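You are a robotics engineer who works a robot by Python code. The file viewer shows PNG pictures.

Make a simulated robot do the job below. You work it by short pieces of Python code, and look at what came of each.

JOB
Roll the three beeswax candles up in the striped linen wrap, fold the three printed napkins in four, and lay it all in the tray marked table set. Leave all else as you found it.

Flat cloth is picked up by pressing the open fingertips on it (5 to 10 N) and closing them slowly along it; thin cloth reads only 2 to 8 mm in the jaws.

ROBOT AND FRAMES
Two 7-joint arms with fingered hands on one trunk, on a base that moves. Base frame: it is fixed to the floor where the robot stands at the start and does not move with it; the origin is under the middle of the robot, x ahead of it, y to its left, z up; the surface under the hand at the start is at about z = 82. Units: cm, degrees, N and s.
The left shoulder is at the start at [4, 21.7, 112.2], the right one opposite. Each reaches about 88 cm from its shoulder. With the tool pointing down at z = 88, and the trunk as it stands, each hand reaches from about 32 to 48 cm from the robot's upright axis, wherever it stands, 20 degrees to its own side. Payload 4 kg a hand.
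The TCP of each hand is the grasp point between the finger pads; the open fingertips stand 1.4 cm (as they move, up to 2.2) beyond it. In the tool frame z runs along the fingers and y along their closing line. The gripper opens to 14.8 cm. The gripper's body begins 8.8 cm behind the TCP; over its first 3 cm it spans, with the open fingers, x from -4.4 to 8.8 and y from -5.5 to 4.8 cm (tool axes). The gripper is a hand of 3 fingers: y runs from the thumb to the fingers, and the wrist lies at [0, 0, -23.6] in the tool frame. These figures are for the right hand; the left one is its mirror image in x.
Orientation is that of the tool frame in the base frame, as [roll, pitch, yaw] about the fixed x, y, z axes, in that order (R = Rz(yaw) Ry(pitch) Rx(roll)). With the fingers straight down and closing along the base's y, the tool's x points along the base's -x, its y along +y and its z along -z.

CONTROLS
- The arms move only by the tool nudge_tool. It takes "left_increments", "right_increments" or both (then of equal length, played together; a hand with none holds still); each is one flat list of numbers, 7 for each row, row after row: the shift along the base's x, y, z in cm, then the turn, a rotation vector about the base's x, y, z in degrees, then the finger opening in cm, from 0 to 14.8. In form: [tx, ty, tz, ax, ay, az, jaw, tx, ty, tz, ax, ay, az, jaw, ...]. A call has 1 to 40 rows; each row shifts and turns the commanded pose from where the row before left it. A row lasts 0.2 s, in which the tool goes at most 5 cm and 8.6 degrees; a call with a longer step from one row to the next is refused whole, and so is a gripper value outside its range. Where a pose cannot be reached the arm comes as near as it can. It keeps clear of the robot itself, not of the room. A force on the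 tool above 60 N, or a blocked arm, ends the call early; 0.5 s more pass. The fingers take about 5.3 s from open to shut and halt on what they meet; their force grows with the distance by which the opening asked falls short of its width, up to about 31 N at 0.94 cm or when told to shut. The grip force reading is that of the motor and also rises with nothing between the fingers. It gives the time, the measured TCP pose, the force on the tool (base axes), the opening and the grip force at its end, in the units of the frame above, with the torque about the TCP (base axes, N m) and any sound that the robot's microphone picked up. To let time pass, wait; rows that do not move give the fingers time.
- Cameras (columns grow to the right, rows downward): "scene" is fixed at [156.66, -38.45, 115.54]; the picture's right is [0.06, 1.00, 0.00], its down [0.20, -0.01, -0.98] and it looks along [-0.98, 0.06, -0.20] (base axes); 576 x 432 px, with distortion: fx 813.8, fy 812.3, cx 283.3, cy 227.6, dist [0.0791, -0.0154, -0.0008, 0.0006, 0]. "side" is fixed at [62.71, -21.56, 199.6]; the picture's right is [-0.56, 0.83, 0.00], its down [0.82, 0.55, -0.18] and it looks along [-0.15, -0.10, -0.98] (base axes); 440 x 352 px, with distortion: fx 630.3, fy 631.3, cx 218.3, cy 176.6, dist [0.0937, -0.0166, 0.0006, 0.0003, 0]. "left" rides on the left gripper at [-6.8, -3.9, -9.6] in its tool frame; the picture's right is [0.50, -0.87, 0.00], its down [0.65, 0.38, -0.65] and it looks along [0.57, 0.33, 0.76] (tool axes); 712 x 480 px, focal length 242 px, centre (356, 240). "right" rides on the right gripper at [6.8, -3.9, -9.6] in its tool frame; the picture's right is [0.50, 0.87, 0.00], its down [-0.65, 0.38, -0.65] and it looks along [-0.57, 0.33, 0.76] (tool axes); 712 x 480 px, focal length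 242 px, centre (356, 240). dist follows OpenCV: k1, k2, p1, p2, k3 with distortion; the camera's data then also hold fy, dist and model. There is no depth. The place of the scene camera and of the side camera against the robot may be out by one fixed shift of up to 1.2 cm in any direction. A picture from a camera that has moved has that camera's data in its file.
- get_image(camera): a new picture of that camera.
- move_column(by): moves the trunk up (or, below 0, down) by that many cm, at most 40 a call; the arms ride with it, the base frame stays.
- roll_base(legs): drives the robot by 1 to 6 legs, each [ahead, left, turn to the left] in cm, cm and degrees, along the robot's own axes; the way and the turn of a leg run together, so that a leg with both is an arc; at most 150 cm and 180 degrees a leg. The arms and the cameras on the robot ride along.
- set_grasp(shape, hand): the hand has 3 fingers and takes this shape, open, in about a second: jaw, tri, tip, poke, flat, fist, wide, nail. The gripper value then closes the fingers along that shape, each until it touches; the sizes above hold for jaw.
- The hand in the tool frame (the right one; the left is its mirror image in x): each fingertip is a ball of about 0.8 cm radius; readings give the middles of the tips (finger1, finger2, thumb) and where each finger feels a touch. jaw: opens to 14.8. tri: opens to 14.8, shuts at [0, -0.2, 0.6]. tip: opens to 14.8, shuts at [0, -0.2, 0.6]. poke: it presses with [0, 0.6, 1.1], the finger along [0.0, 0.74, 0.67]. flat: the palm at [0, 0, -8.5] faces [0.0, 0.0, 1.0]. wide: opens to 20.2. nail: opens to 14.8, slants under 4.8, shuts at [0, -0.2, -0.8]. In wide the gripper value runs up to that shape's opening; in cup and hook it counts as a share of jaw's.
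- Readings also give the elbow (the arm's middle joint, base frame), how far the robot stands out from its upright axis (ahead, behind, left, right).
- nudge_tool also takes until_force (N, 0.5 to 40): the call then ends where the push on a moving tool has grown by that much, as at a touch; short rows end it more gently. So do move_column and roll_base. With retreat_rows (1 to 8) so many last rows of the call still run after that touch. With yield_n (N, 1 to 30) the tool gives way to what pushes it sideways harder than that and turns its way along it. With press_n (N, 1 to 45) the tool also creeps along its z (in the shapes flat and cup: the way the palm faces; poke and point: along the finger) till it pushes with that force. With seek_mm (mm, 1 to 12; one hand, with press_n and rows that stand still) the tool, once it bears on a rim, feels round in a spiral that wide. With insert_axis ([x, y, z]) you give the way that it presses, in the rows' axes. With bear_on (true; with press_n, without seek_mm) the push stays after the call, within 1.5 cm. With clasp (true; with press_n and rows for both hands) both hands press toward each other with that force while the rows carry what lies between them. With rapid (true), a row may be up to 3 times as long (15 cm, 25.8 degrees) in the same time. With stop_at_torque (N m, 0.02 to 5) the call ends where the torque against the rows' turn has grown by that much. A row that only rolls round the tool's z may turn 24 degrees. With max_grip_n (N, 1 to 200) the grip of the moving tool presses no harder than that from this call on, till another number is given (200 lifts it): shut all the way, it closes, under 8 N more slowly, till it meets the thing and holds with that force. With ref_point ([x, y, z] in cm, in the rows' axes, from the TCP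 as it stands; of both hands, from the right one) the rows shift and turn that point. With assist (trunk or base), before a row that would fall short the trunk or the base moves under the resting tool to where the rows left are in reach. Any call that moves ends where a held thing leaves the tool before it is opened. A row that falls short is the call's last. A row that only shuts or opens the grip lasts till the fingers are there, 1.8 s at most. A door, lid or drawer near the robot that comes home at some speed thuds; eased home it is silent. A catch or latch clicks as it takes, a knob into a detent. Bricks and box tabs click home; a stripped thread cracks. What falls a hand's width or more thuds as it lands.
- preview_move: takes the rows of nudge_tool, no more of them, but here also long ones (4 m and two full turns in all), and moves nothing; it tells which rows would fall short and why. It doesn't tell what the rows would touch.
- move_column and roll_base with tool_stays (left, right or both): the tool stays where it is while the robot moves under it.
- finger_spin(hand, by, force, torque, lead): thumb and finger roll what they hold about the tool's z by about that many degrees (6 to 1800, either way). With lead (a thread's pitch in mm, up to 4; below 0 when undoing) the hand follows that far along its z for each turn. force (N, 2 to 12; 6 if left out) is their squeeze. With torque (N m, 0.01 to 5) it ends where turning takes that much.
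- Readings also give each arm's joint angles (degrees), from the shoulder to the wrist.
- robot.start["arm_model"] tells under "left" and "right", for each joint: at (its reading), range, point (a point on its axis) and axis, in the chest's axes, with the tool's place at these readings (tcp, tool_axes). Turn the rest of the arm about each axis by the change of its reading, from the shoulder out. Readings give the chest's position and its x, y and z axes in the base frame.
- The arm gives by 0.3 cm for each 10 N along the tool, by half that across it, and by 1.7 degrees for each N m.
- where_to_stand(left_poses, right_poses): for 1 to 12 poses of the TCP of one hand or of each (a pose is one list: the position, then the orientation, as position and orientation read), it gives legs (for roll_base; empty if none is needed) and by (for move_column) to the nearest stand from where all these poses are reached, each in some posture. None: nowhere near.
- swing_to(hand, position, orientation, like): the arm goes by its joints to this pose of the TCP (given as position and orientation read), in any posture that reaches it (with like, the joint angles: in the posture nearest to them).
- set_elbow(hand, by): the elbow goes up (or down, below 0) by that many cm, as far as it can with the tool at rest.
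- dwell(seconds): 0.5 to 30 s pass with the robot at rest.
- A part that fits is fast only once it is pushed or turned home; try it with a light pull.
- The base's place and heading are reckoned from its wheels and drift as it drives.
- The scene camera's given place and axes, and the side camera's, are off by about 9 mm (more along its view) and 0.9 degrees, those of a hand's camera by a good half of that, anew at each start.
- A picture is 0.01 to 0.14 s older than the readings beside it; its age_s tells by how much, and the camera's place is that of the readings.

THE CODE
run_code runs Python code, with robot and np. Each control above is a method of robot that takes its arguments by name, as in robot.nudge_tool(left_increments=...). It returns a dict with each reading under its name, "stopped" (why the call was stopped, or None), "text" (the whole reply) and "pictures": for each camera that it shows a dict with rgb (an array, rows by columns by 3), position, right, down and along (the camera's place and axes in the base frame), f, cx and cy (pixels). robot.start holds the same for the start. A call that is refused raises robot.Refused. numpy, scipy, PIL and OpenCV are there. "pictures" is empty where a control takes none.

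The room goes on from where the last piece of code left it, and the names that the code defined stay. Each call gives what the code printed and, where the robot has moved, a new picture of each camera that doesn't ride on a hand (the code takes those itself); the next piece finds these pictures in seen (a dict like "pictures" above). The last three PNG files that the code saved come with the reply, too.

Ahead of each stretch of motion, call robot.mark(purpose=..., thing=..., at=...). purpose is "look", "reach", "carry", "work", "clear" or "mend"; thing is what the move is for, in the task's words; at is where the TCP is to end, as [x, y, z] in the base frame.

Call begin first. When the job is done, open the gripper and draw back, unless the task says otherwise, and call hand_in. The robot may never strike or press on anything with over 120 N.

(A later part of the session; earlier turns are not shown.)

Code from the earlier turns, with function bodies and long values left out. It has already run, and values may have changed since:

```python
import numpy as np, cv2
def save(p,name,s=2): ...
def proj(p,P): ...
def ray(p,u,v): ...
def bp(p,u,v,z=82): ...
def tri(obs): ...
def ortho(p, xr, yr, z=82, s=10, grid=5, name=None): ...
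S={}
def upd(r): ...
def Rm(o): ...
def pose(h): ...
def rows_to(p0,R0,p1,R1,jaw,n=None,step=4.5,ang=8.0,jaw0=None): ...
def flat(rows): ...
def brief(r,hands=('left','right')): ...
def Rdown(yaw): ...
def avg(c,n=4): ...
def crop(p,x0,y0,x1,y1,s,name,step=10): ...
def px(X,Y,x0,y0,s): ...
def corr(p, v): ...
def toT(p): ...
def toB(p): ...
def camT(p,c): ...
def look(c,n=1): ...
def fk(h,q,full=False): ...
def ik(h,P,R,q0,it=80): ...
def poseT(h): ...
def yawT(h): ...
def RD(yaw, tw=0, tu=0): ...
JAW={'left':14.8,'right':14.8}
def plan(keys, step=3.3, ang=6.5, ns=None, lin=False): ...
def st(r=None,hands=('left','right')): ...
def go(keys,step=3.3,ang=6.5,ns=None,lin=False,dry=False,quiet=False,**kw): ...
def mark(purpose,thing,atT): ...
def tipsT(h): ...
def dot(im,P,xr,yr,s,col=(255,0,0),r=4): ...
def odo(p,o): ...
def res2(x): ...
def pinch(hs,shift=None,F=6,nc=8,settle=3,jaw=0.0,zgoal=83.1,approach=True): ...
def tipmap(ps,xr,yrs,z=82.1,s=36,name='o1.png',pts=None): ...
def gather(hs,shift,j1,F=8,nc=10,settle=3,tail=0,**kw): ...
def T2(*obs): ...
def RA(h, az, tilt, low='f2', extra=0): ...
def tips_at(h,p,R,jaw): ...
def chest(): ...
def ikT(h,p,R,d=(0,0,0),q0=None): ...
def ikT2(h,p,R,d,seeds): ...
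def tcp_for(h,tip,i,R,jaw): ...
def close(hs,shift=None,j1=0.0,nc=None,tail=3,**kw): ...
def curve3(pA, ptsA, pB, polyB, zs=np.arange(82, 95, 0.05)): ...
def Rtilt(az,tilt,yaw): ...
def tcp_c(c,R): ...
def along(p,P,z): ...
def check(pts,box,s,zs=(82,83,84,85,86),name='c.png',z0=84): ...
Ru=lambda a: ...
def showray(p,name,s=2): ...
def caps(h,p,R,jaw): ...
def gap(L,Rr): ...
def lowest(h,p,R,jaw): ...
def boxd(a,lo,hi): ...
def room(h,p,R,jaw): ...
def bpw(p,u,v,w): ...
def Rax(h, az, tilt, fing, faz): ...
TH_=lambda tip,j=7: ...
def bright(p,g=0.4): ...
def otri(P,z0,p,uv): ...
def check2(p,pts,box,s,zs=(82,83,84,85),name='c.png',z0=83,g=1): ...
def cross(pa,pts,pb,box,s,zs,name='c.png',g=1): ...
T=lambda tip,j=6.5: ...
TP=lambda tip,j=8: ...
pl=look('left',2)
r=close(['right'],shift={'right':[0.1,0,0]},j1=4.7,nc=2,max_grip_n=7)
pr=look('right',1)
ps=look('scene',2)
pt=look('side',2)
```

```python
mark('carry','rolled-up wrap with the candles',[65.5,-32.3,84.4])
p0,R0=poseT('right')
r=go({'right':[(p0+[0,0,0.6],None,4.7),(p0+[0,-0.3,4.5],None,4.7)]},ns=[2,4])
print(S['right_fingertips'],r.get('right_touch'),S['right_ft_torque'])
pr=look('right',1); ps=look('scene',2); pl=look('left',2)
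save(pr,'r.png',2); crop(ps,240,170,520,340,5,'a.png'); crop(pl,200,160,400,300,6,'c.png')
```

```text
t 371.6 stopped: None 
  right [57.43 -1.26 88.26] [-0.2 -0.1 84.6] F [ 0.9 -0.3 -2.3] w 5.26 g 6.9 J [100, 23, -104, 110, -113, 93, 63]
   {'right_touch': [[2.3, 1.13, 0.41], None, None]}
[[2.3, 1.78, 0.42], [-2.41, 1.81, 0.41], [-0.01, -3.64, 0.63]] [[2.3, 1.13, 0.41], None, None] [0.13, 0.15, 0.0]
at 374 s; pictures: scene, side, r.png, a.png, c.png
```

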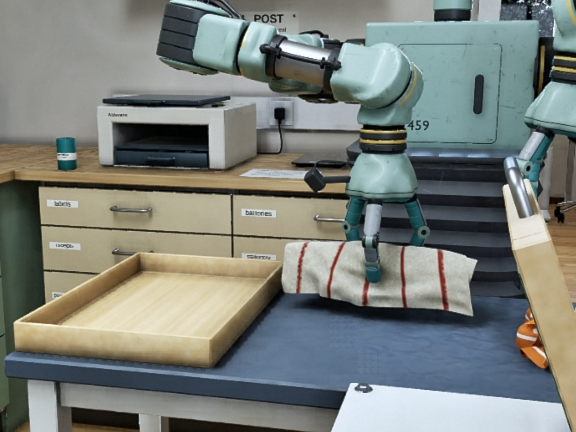

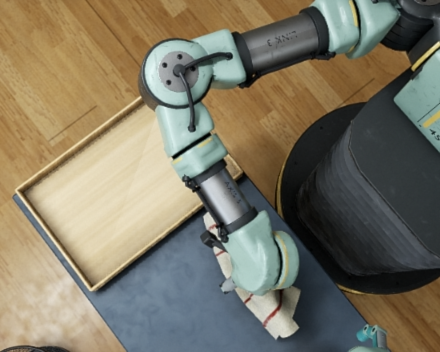

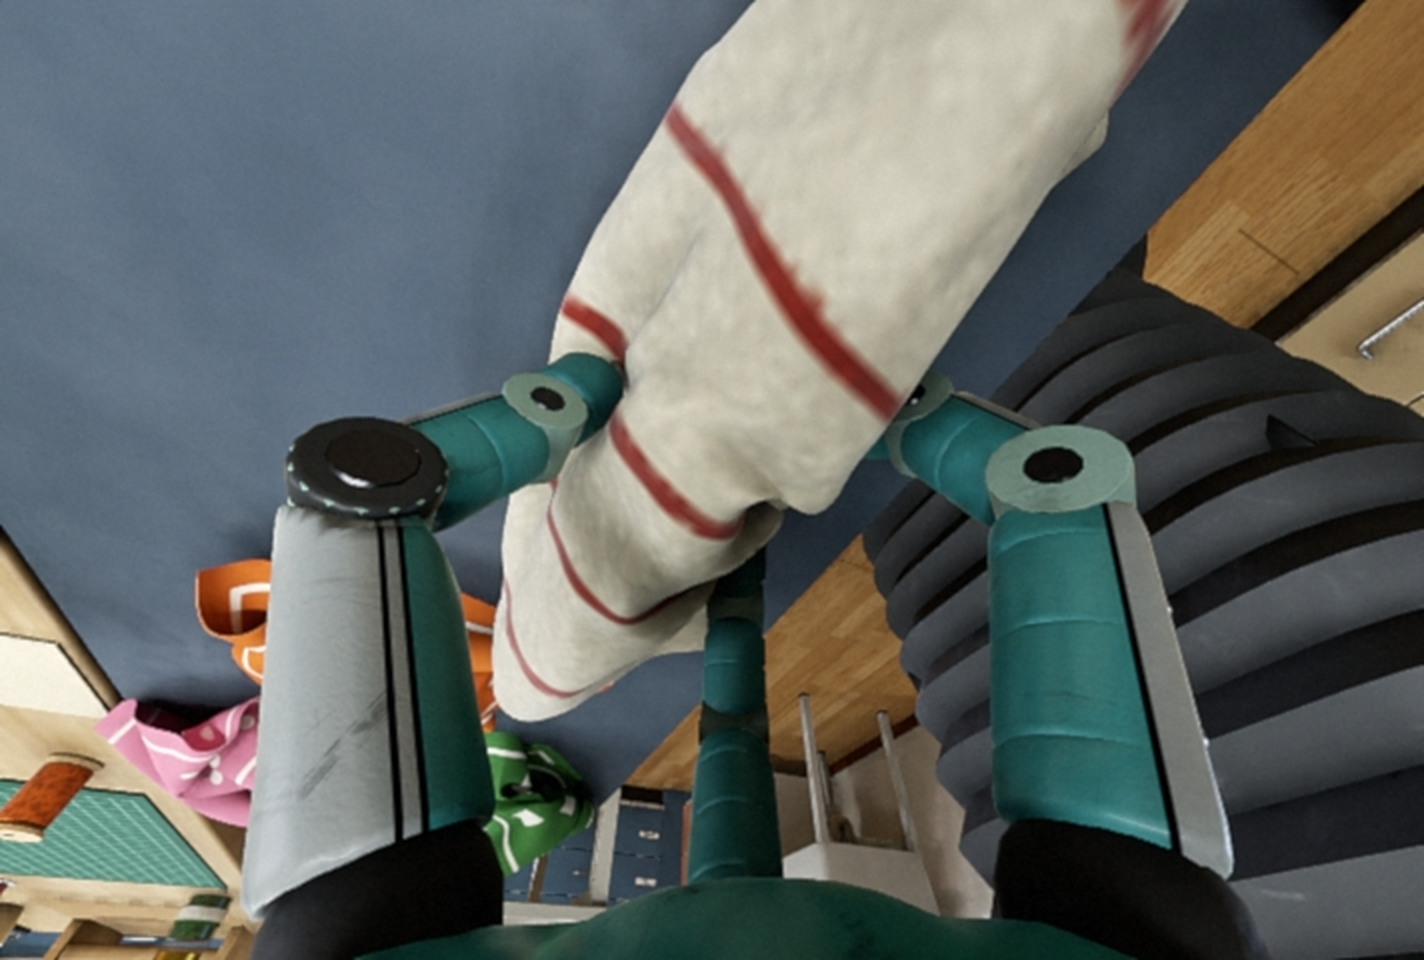

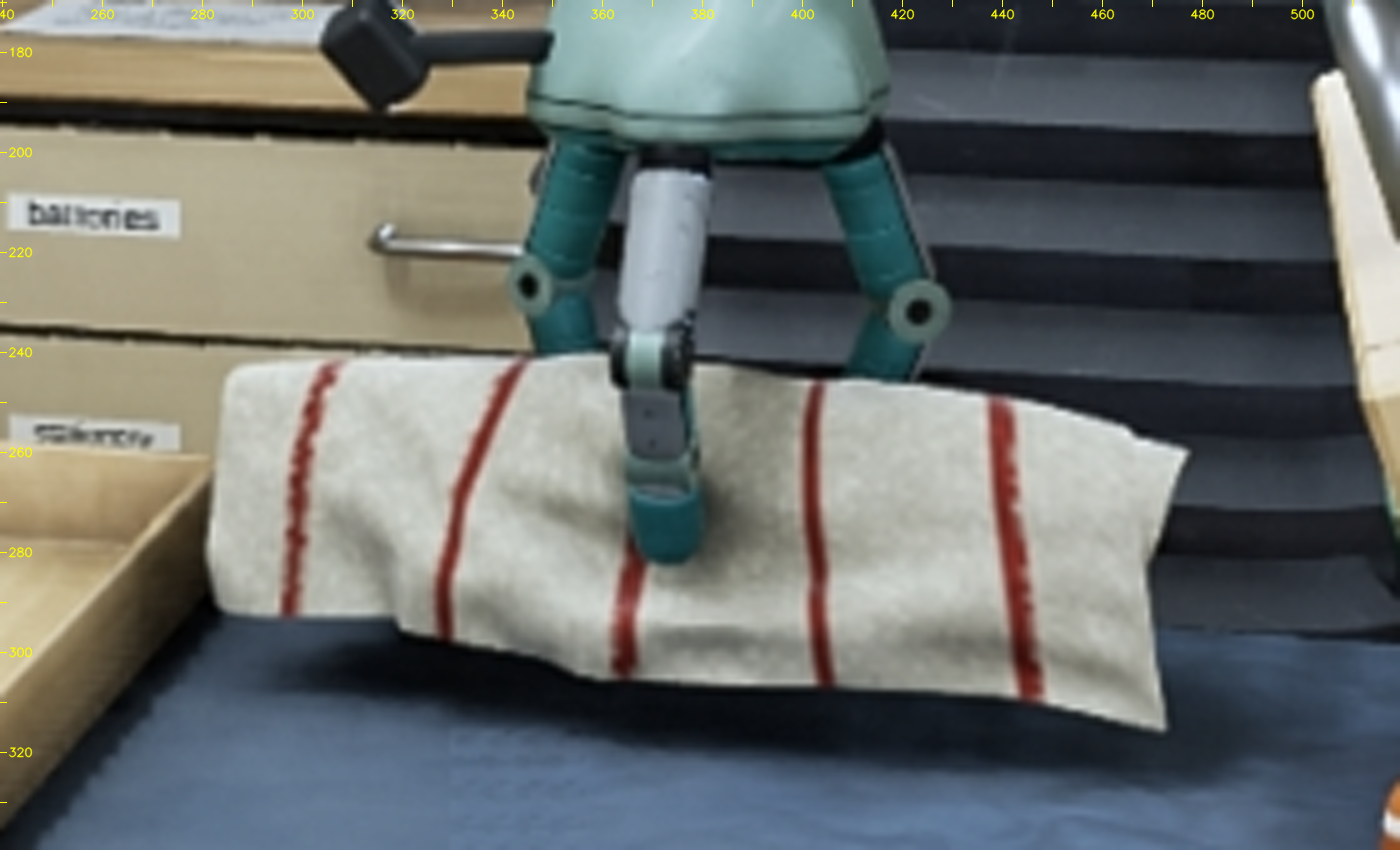

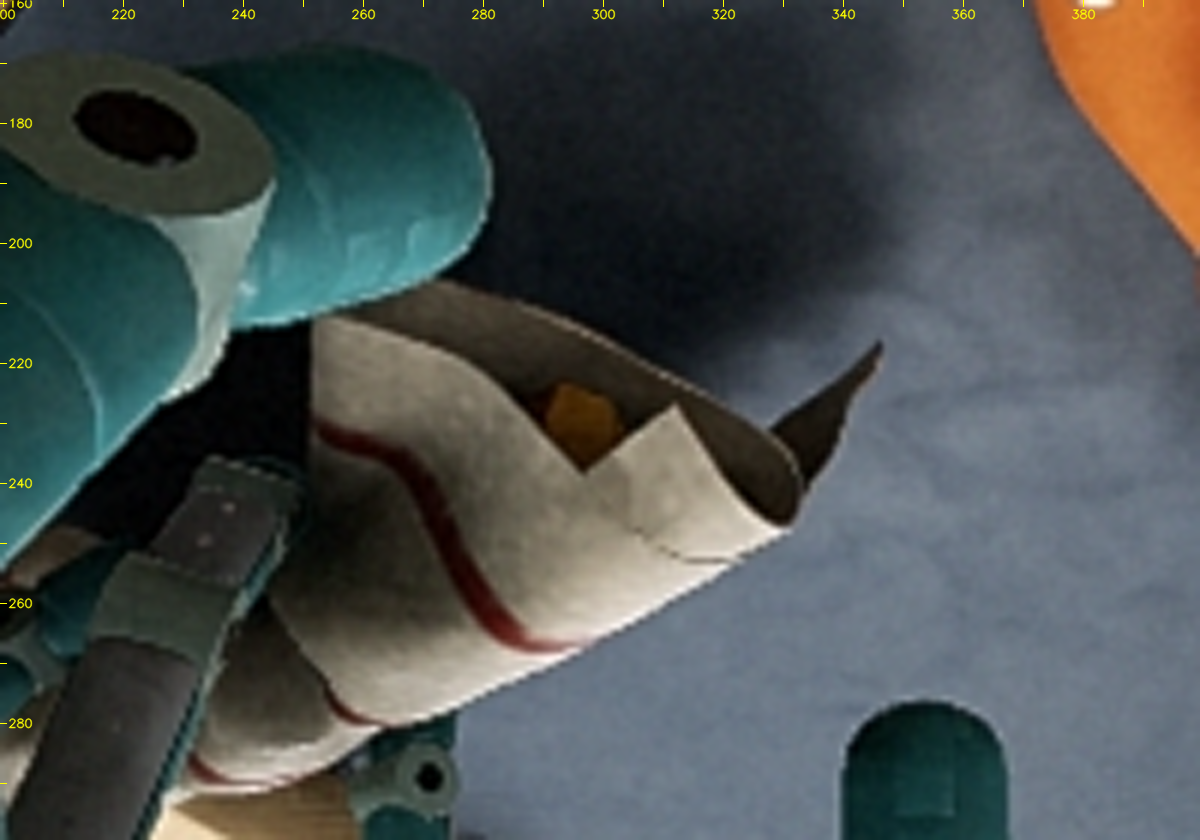

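```python
mark('carry','rolled-up wrap with the candles',[65.5,-32.8,84.35])
print(room('right',[65.5,-32.8,84.35],Rdown(0),5.4))
keys=[((58.5,-5,91.3),Rdown(72),4.7),((62.5,-14,92.2),Rdown(40),4.7),((65.2,-22.5,91.0),Rdown(8),4.7),((65.5,-26,88.2),Rdown(0),4.7),((65.5,-27.6,86.0),Rdown(0),4.7),((65.5,-30.8,85.5),Rdown(0),4.7)]
r=go({'right':keys},ns=[4,6,6,4,3,4])
print(S['right_fingertips'],r.get('right_touch'),S['right_ft_torque'])
pr=look('right',1); ps=look('scene',2); pt=look('side',2)
save(pr,'r.png',2); crop(ps,0,200,300,380,4,'a.png'); ortho(pt,(46,86),(-42,-10),z=84,s=24,grid=2,name='o2.png')
```

```text
{'slab': 0.9, 'trayR': 0.26}
t 381.4 stopped: None 
  right [ 65.53 -30.84  85.55] [ 0.1  0.1 -0. ] F [ 0.4 -0.3 -1.9] w 5.2 g 6.6 J [96, 54, -105, 90, -115, 95, 97]
   {'right_touch': [[2.28, 1.05, 0.37], None, None]}
[[2.3, 1.78, 0.42], [-2.16, 1.81, 0.37], [-0.01, -3.64, 0.63]] [[2.28, 1.05, 0.37], None, None] [0.12, 0.04, 0.01]
at 384 s; pictures: scene, side, r.png, a.png, o2.png
```

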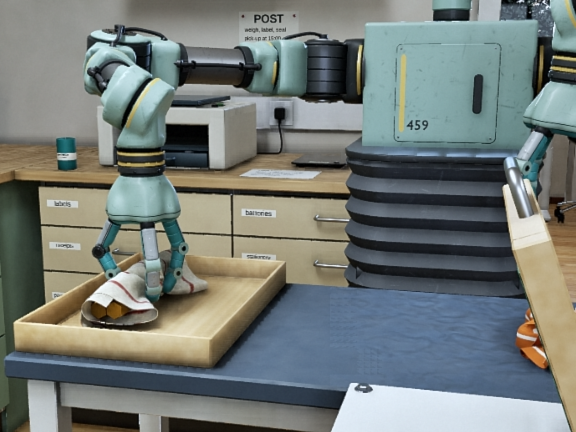

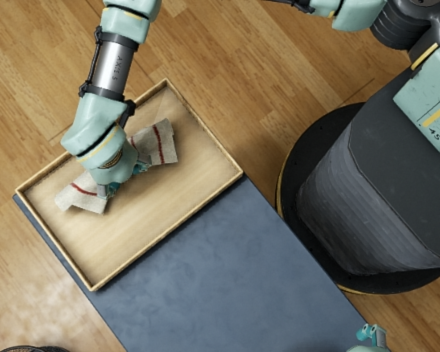

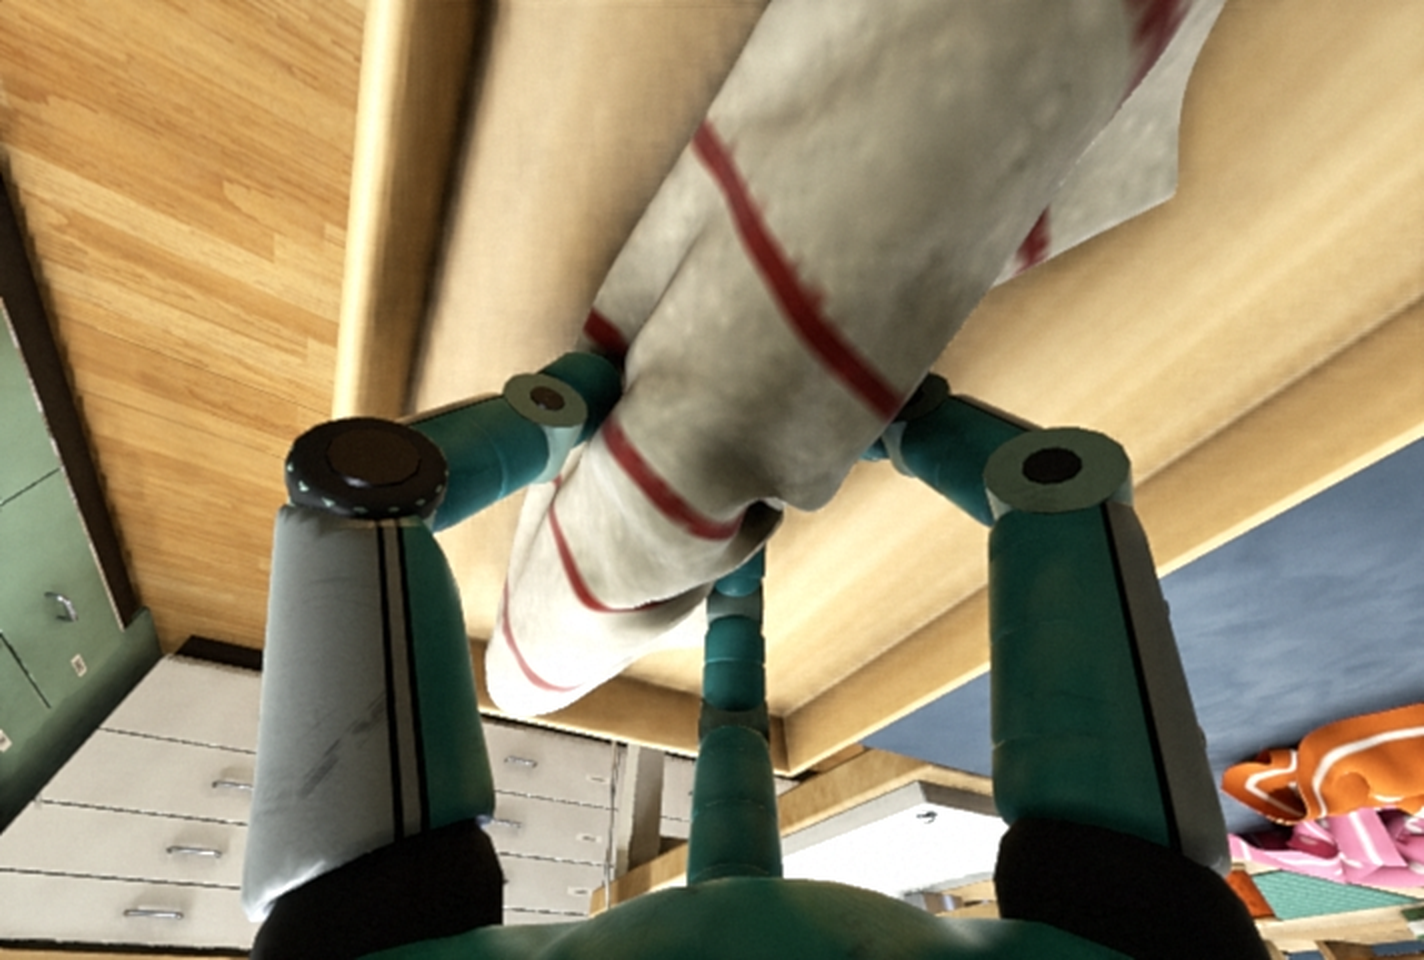

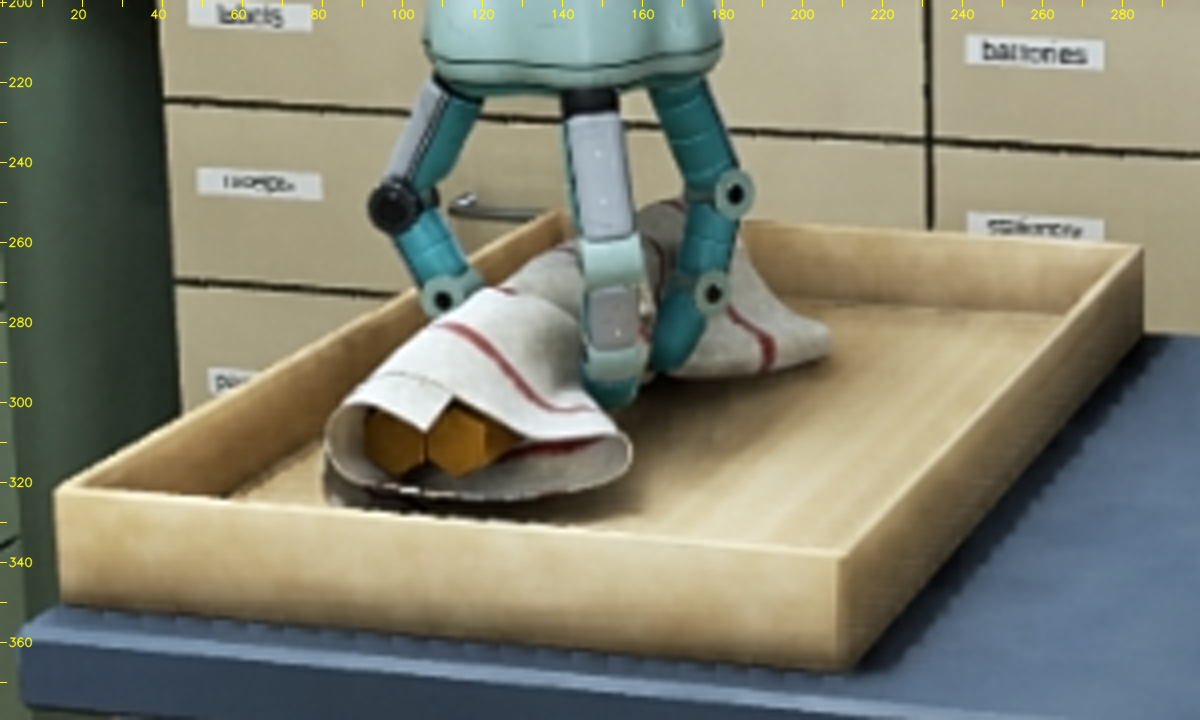

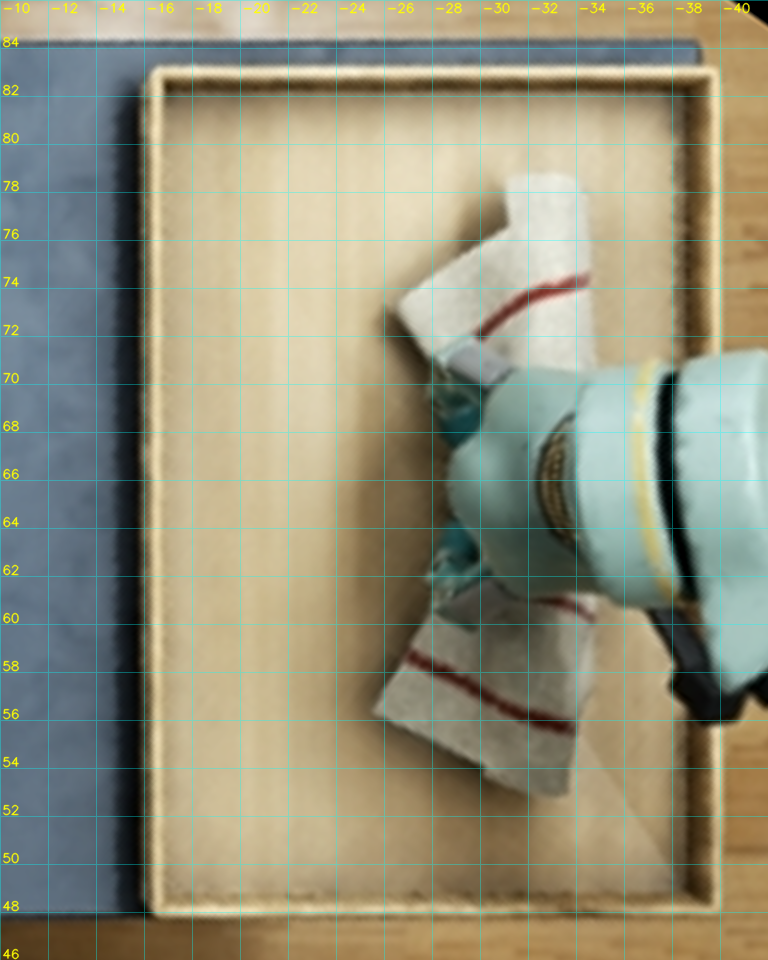

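```python
r=go({'right':[((65.5,-32.2,85.1),Rdown(0),4.7),((65.5,-32.8,84.4),Rdown(0),4.7)]},ns=[2,2])
print(S['right_fingertips'],r.get('right_touch'),S['right_ft_torque'])
pr=look('right',1); ps=look('scene',2); pt=look('side',2)
crop(ps,40,230,240,350,6,'a.png')
```

```text
t 390.2 stopped: None 
  right [ 65.48 -32.8   84.33] [-0.3  0.1 -0.5] F [ 1.5 -0.4 -1.6] w 5.2 g 7.8 J [95, 55, -105, 88, -116, 94, 95]
   {'right_touch': [[2.35, 1.11, 0.46], None, None]}
[[2.3, 1.78, 0.42], [-2.16, 1.81, 0.37], [-0.01, -3.64, 0.63]] [[2.35, 1.11, 0.46], None, None] [0.19, 0.21, 0.01]
at 393 s; pictures: scene, side, a.png
```

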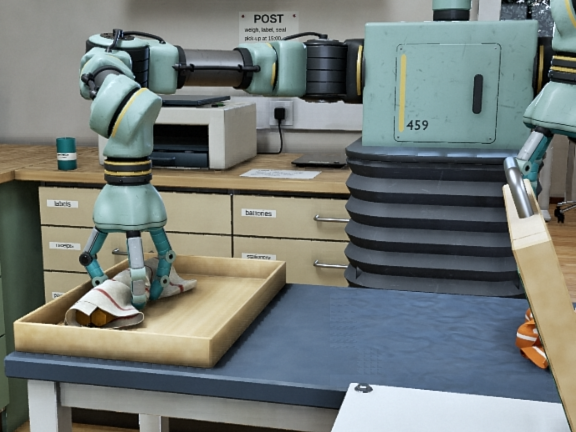

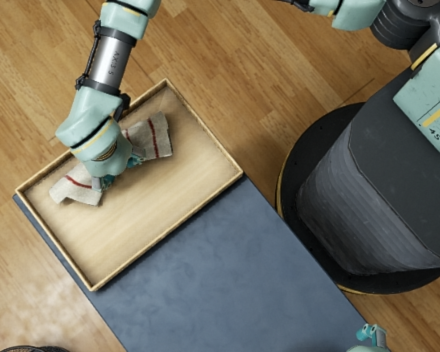

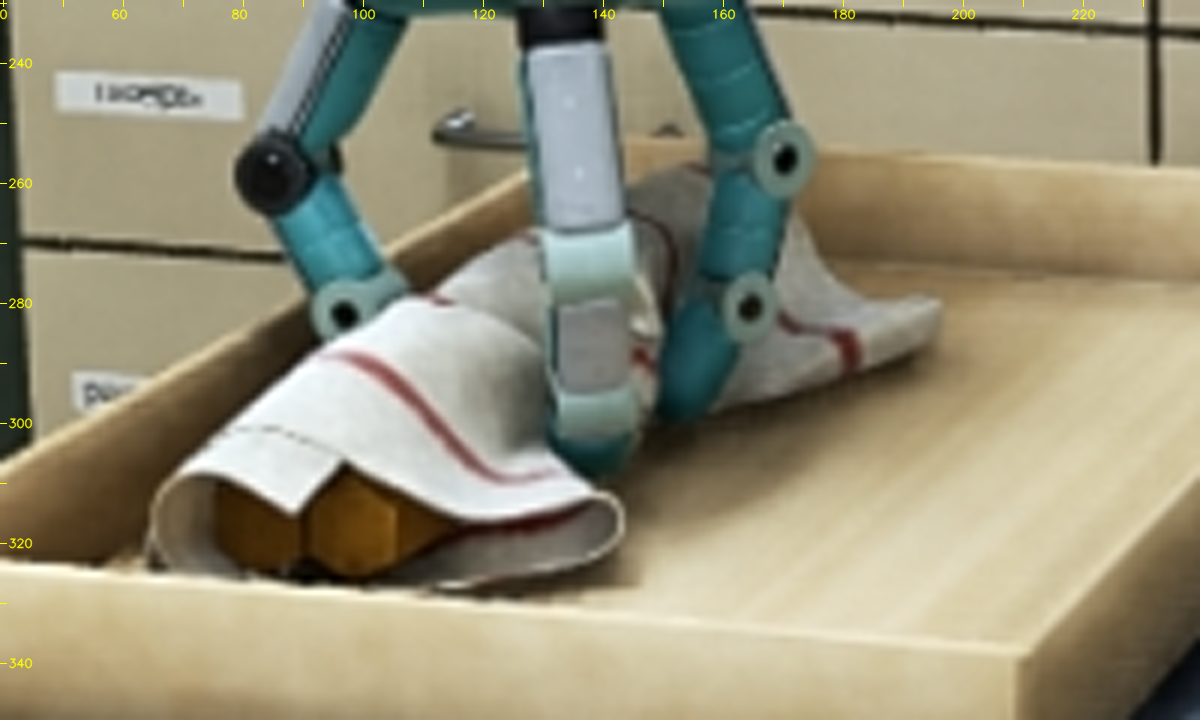

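```python
print(room('right',[65.5,-31.5,84.25],Rdown(0),9))
mark('clear','rolled-up wrap with the candles',[65,-29,93])
r=go({'right':[((65.5,-32.7,84.22),Rdown(0),5.6),((65.5,-31.5,84.3),Rdown(0),9.0),((65.5,-31.5,85.0),Rdown(0),9.2),((65.5,-31.2,89.0),Rdown(0),9.2),((65,-29,93),Rdown(6),9.0)]},ns=[2,7,2,3,3])
pr=look('right',1); ps=look('scene',2); pt=look('side',2)
save(pr,'r.png',2); crop(ps,40,230,240,350,6,'a.png'); ortho(pt,(46,86),(-42,-10),z=84,s=24,grid=2,name='o2.png')
```

```text
{'slab': 0.8, 'trayR': 0.35}
t 397.9 stopped: None 
  right [ 64.98 -28.99  93.04] [ 0.3 -0.1  6.1] F [ 0.9 -0.8 -0.4] w 9.02 g 0.1 J [105, 53, -105, 93, -114, 104, 90]
at 398 s; pictures: scene, side, r.png, a.png, o2.png
```

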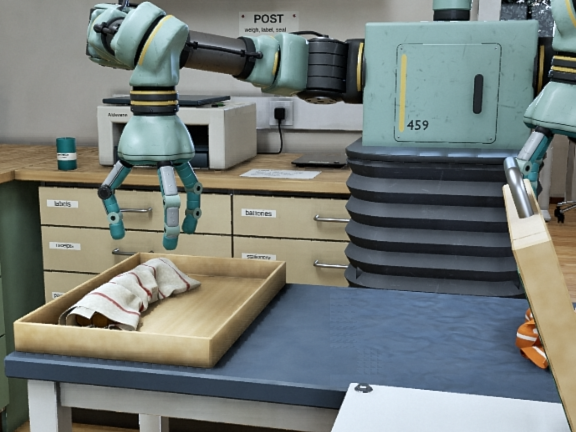

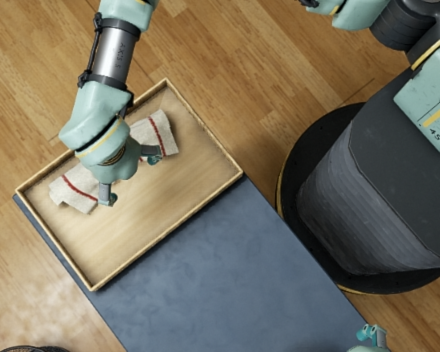

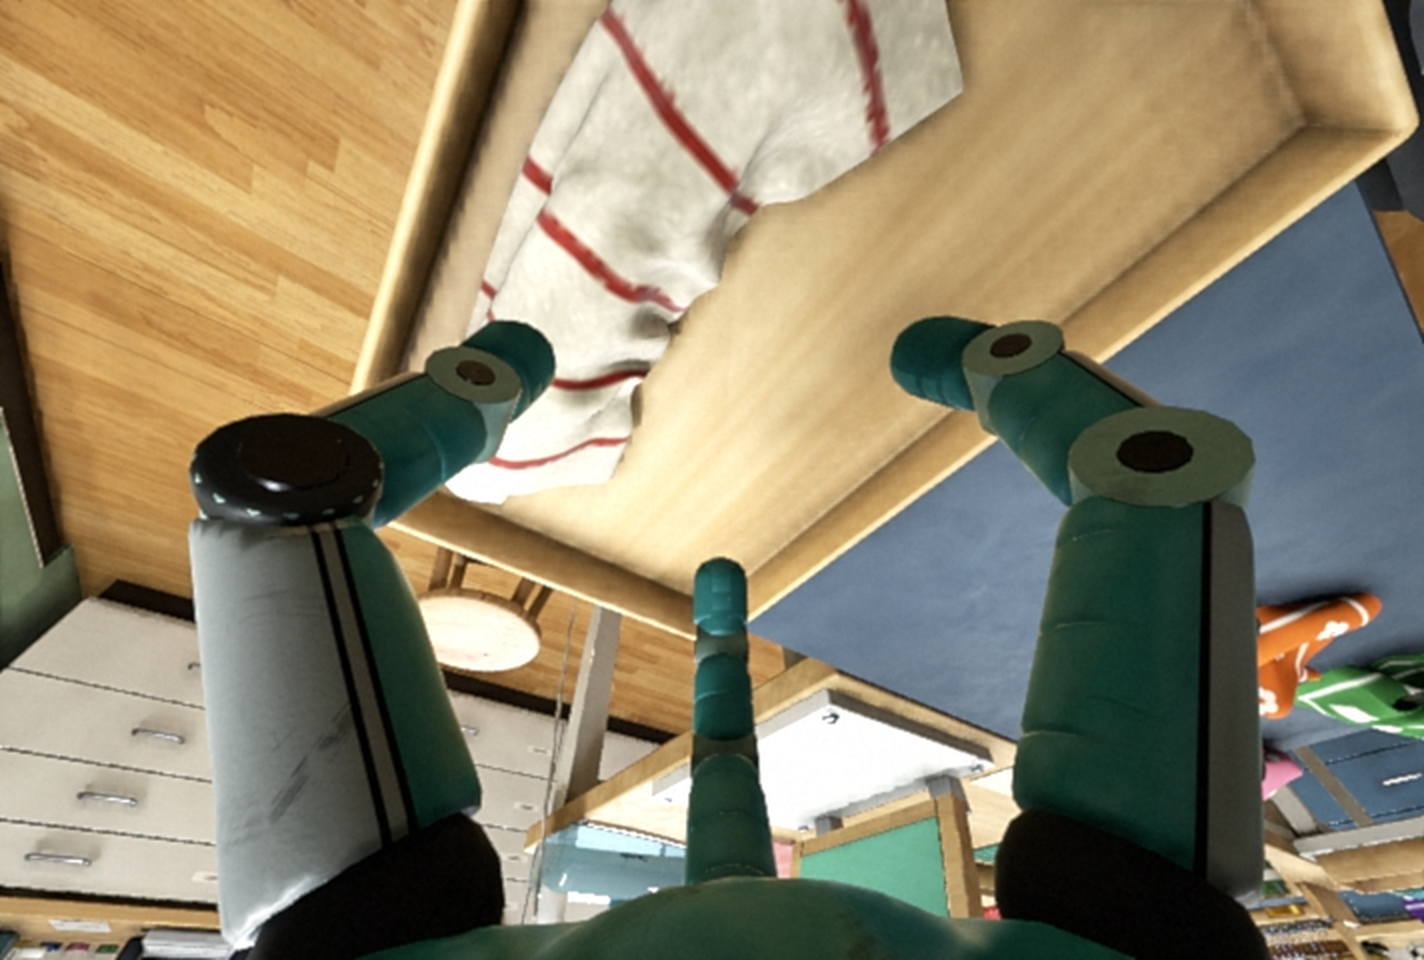

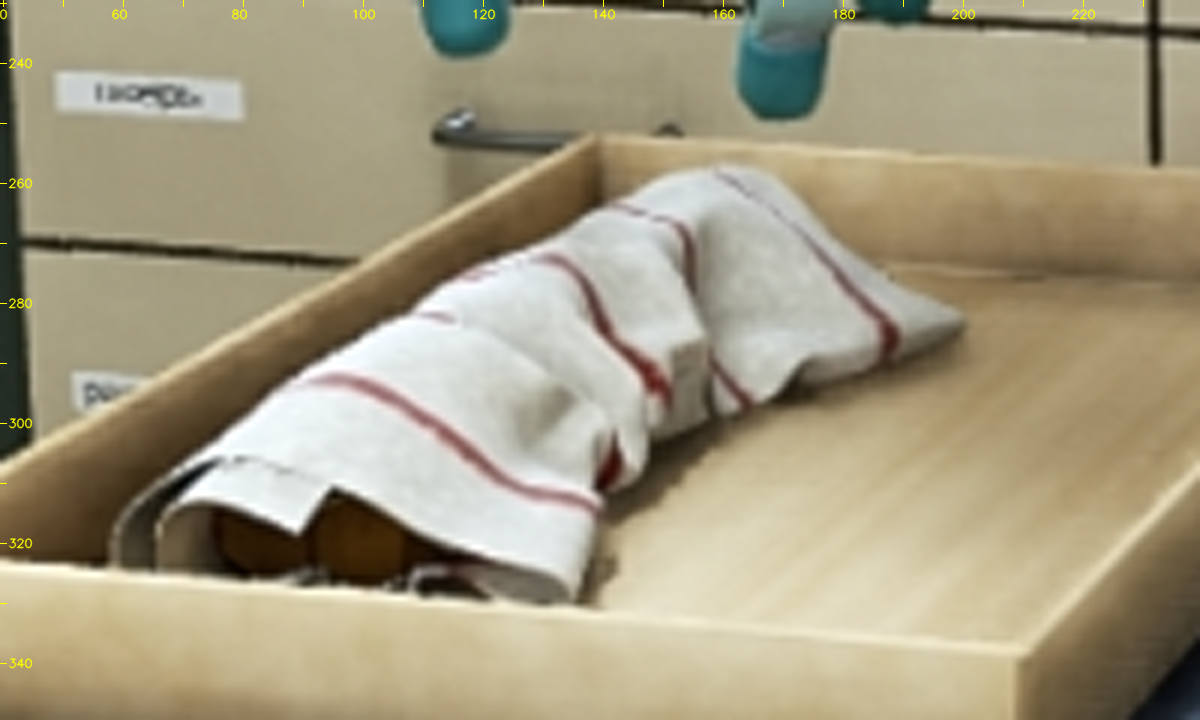

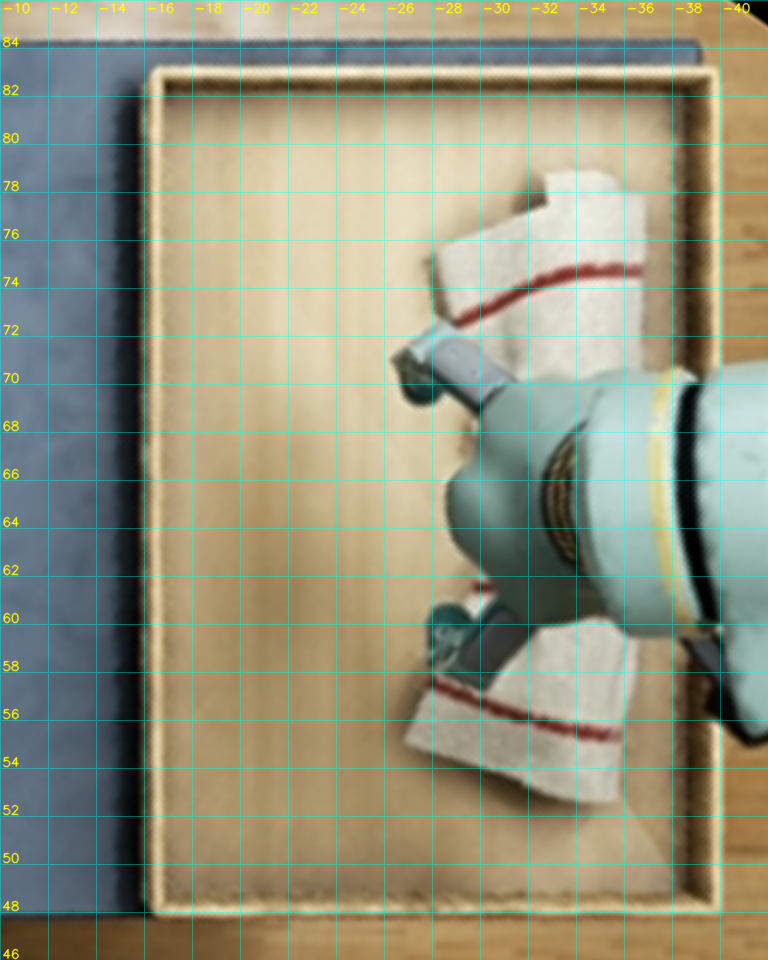

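```python
pl=look('left',3); PL0=pl
crop(pl,350,50,590,270,5,'c.png')
ortho(pl,(46,84),(8,46),z=83,s=26,grid=2,name='o2.png')
crop(look('scene',3),480,270,576,400,8,'a.png')
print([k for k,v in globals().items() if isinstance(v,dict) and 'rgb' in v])
```

```text
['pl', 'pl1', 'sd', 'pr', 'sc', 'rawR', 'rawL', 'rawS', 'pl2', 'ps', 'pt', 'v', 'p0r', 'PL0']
at 398 s; pictures: c.png, o2.png, a.png
```

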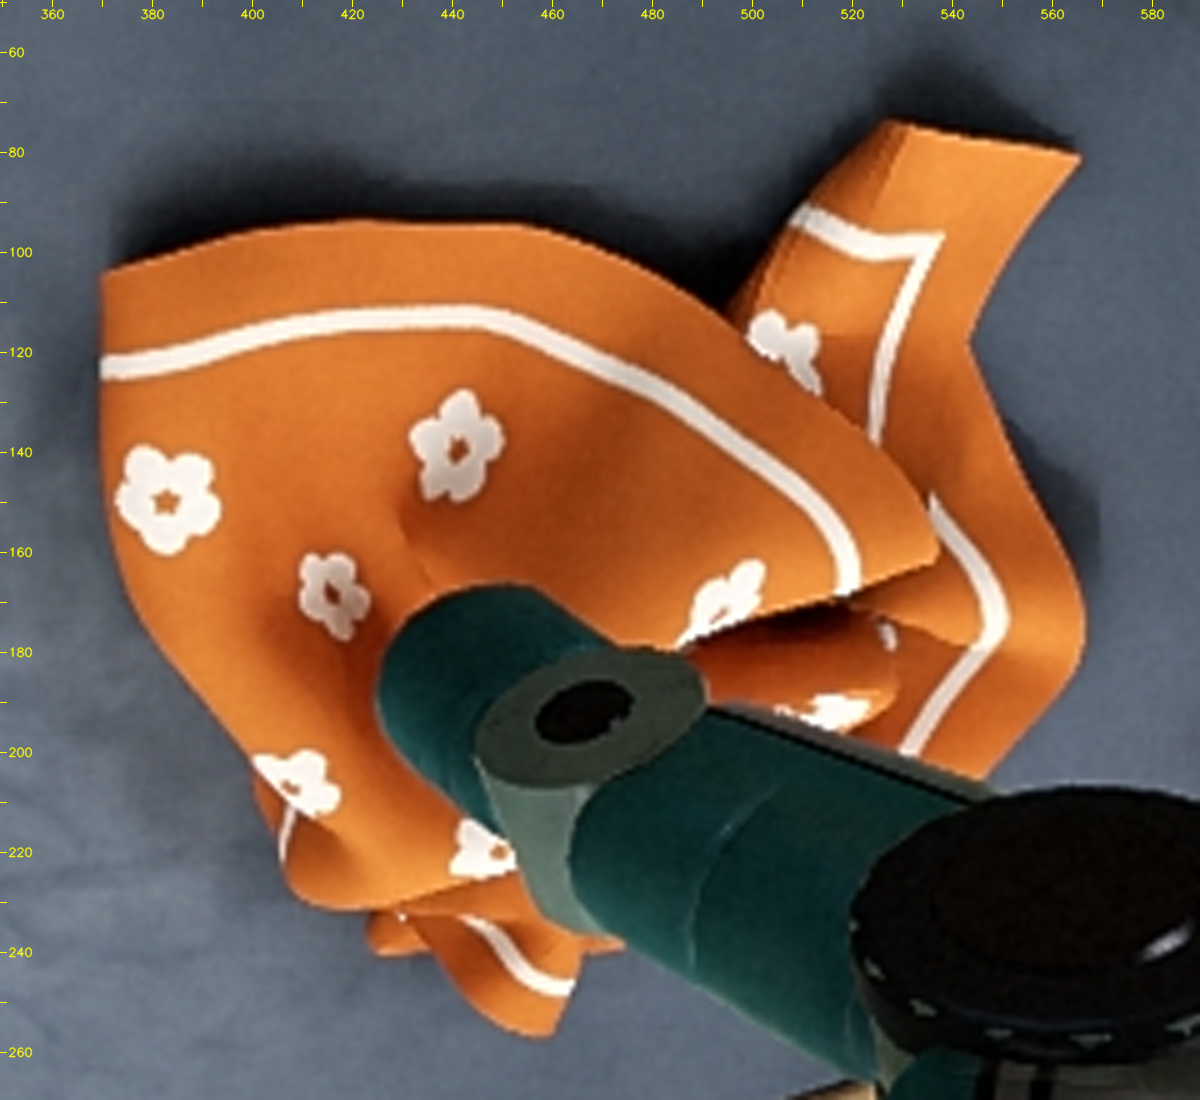

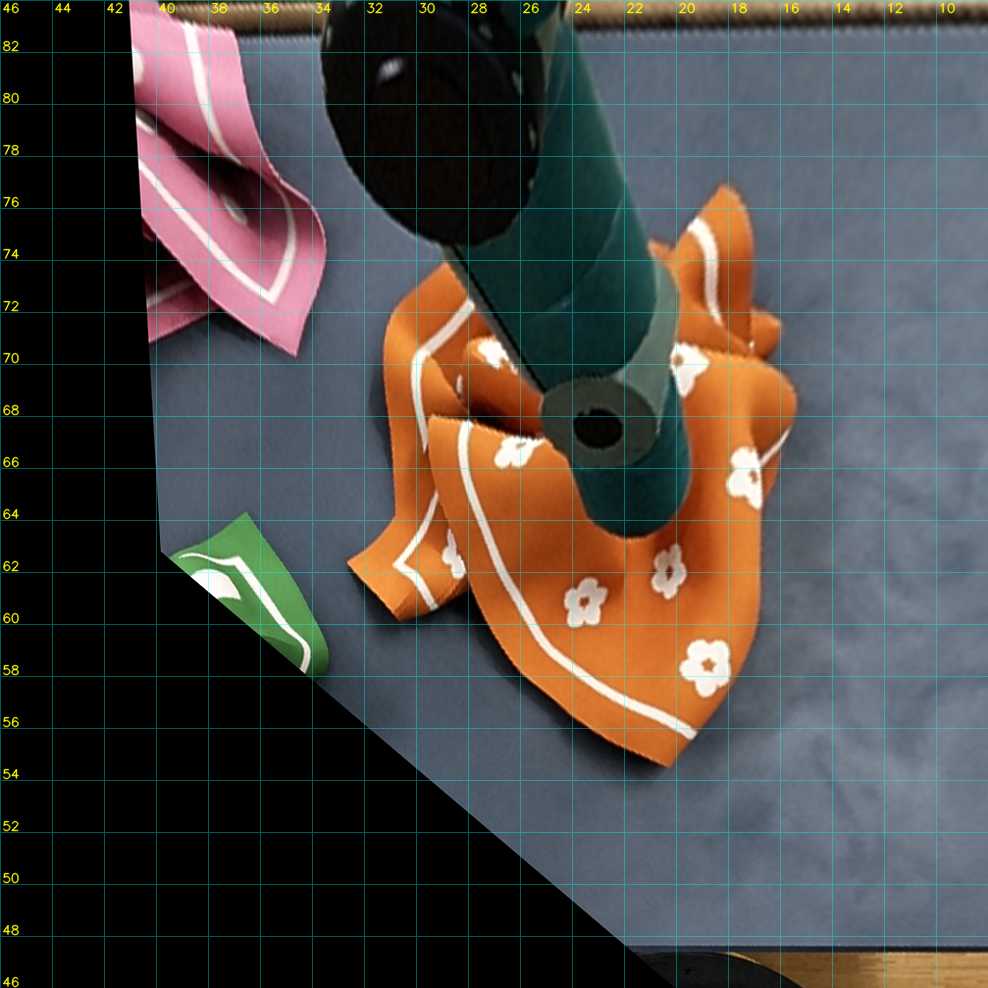

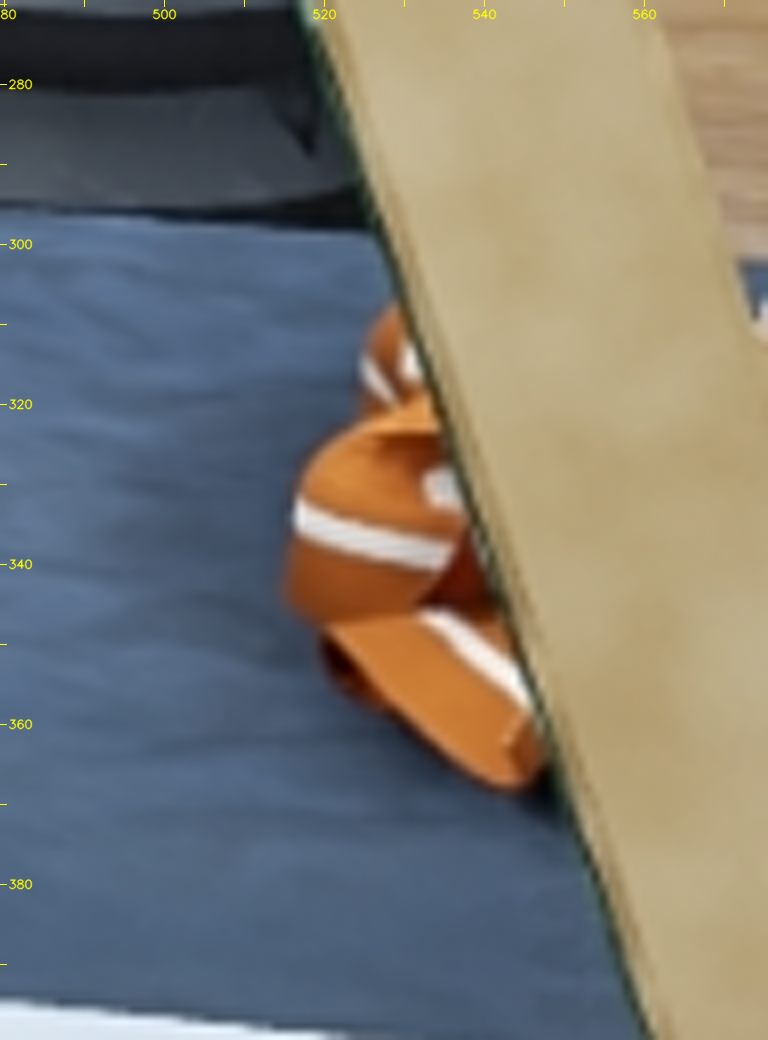

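```python
for k in ['pl1','pl2','rawL']:
    p=globals()[k]; print(k,np.round(p['position'],1),np.round(p['along'],2))
    save(p,k+'.png',2)
```

```text
pl1 [ 45.9   7.6 127.6] [ 0.17  0.63 -0.76]
pl2 [76.4  9.2 94.2] [-0.71  0.17 -0.69]
rawL [ 65.2   4.8 111.7] [-0.64 -0.14 -0.76]
at 398 s; pictures: pl1.png, pl2.png, rawL.png
```

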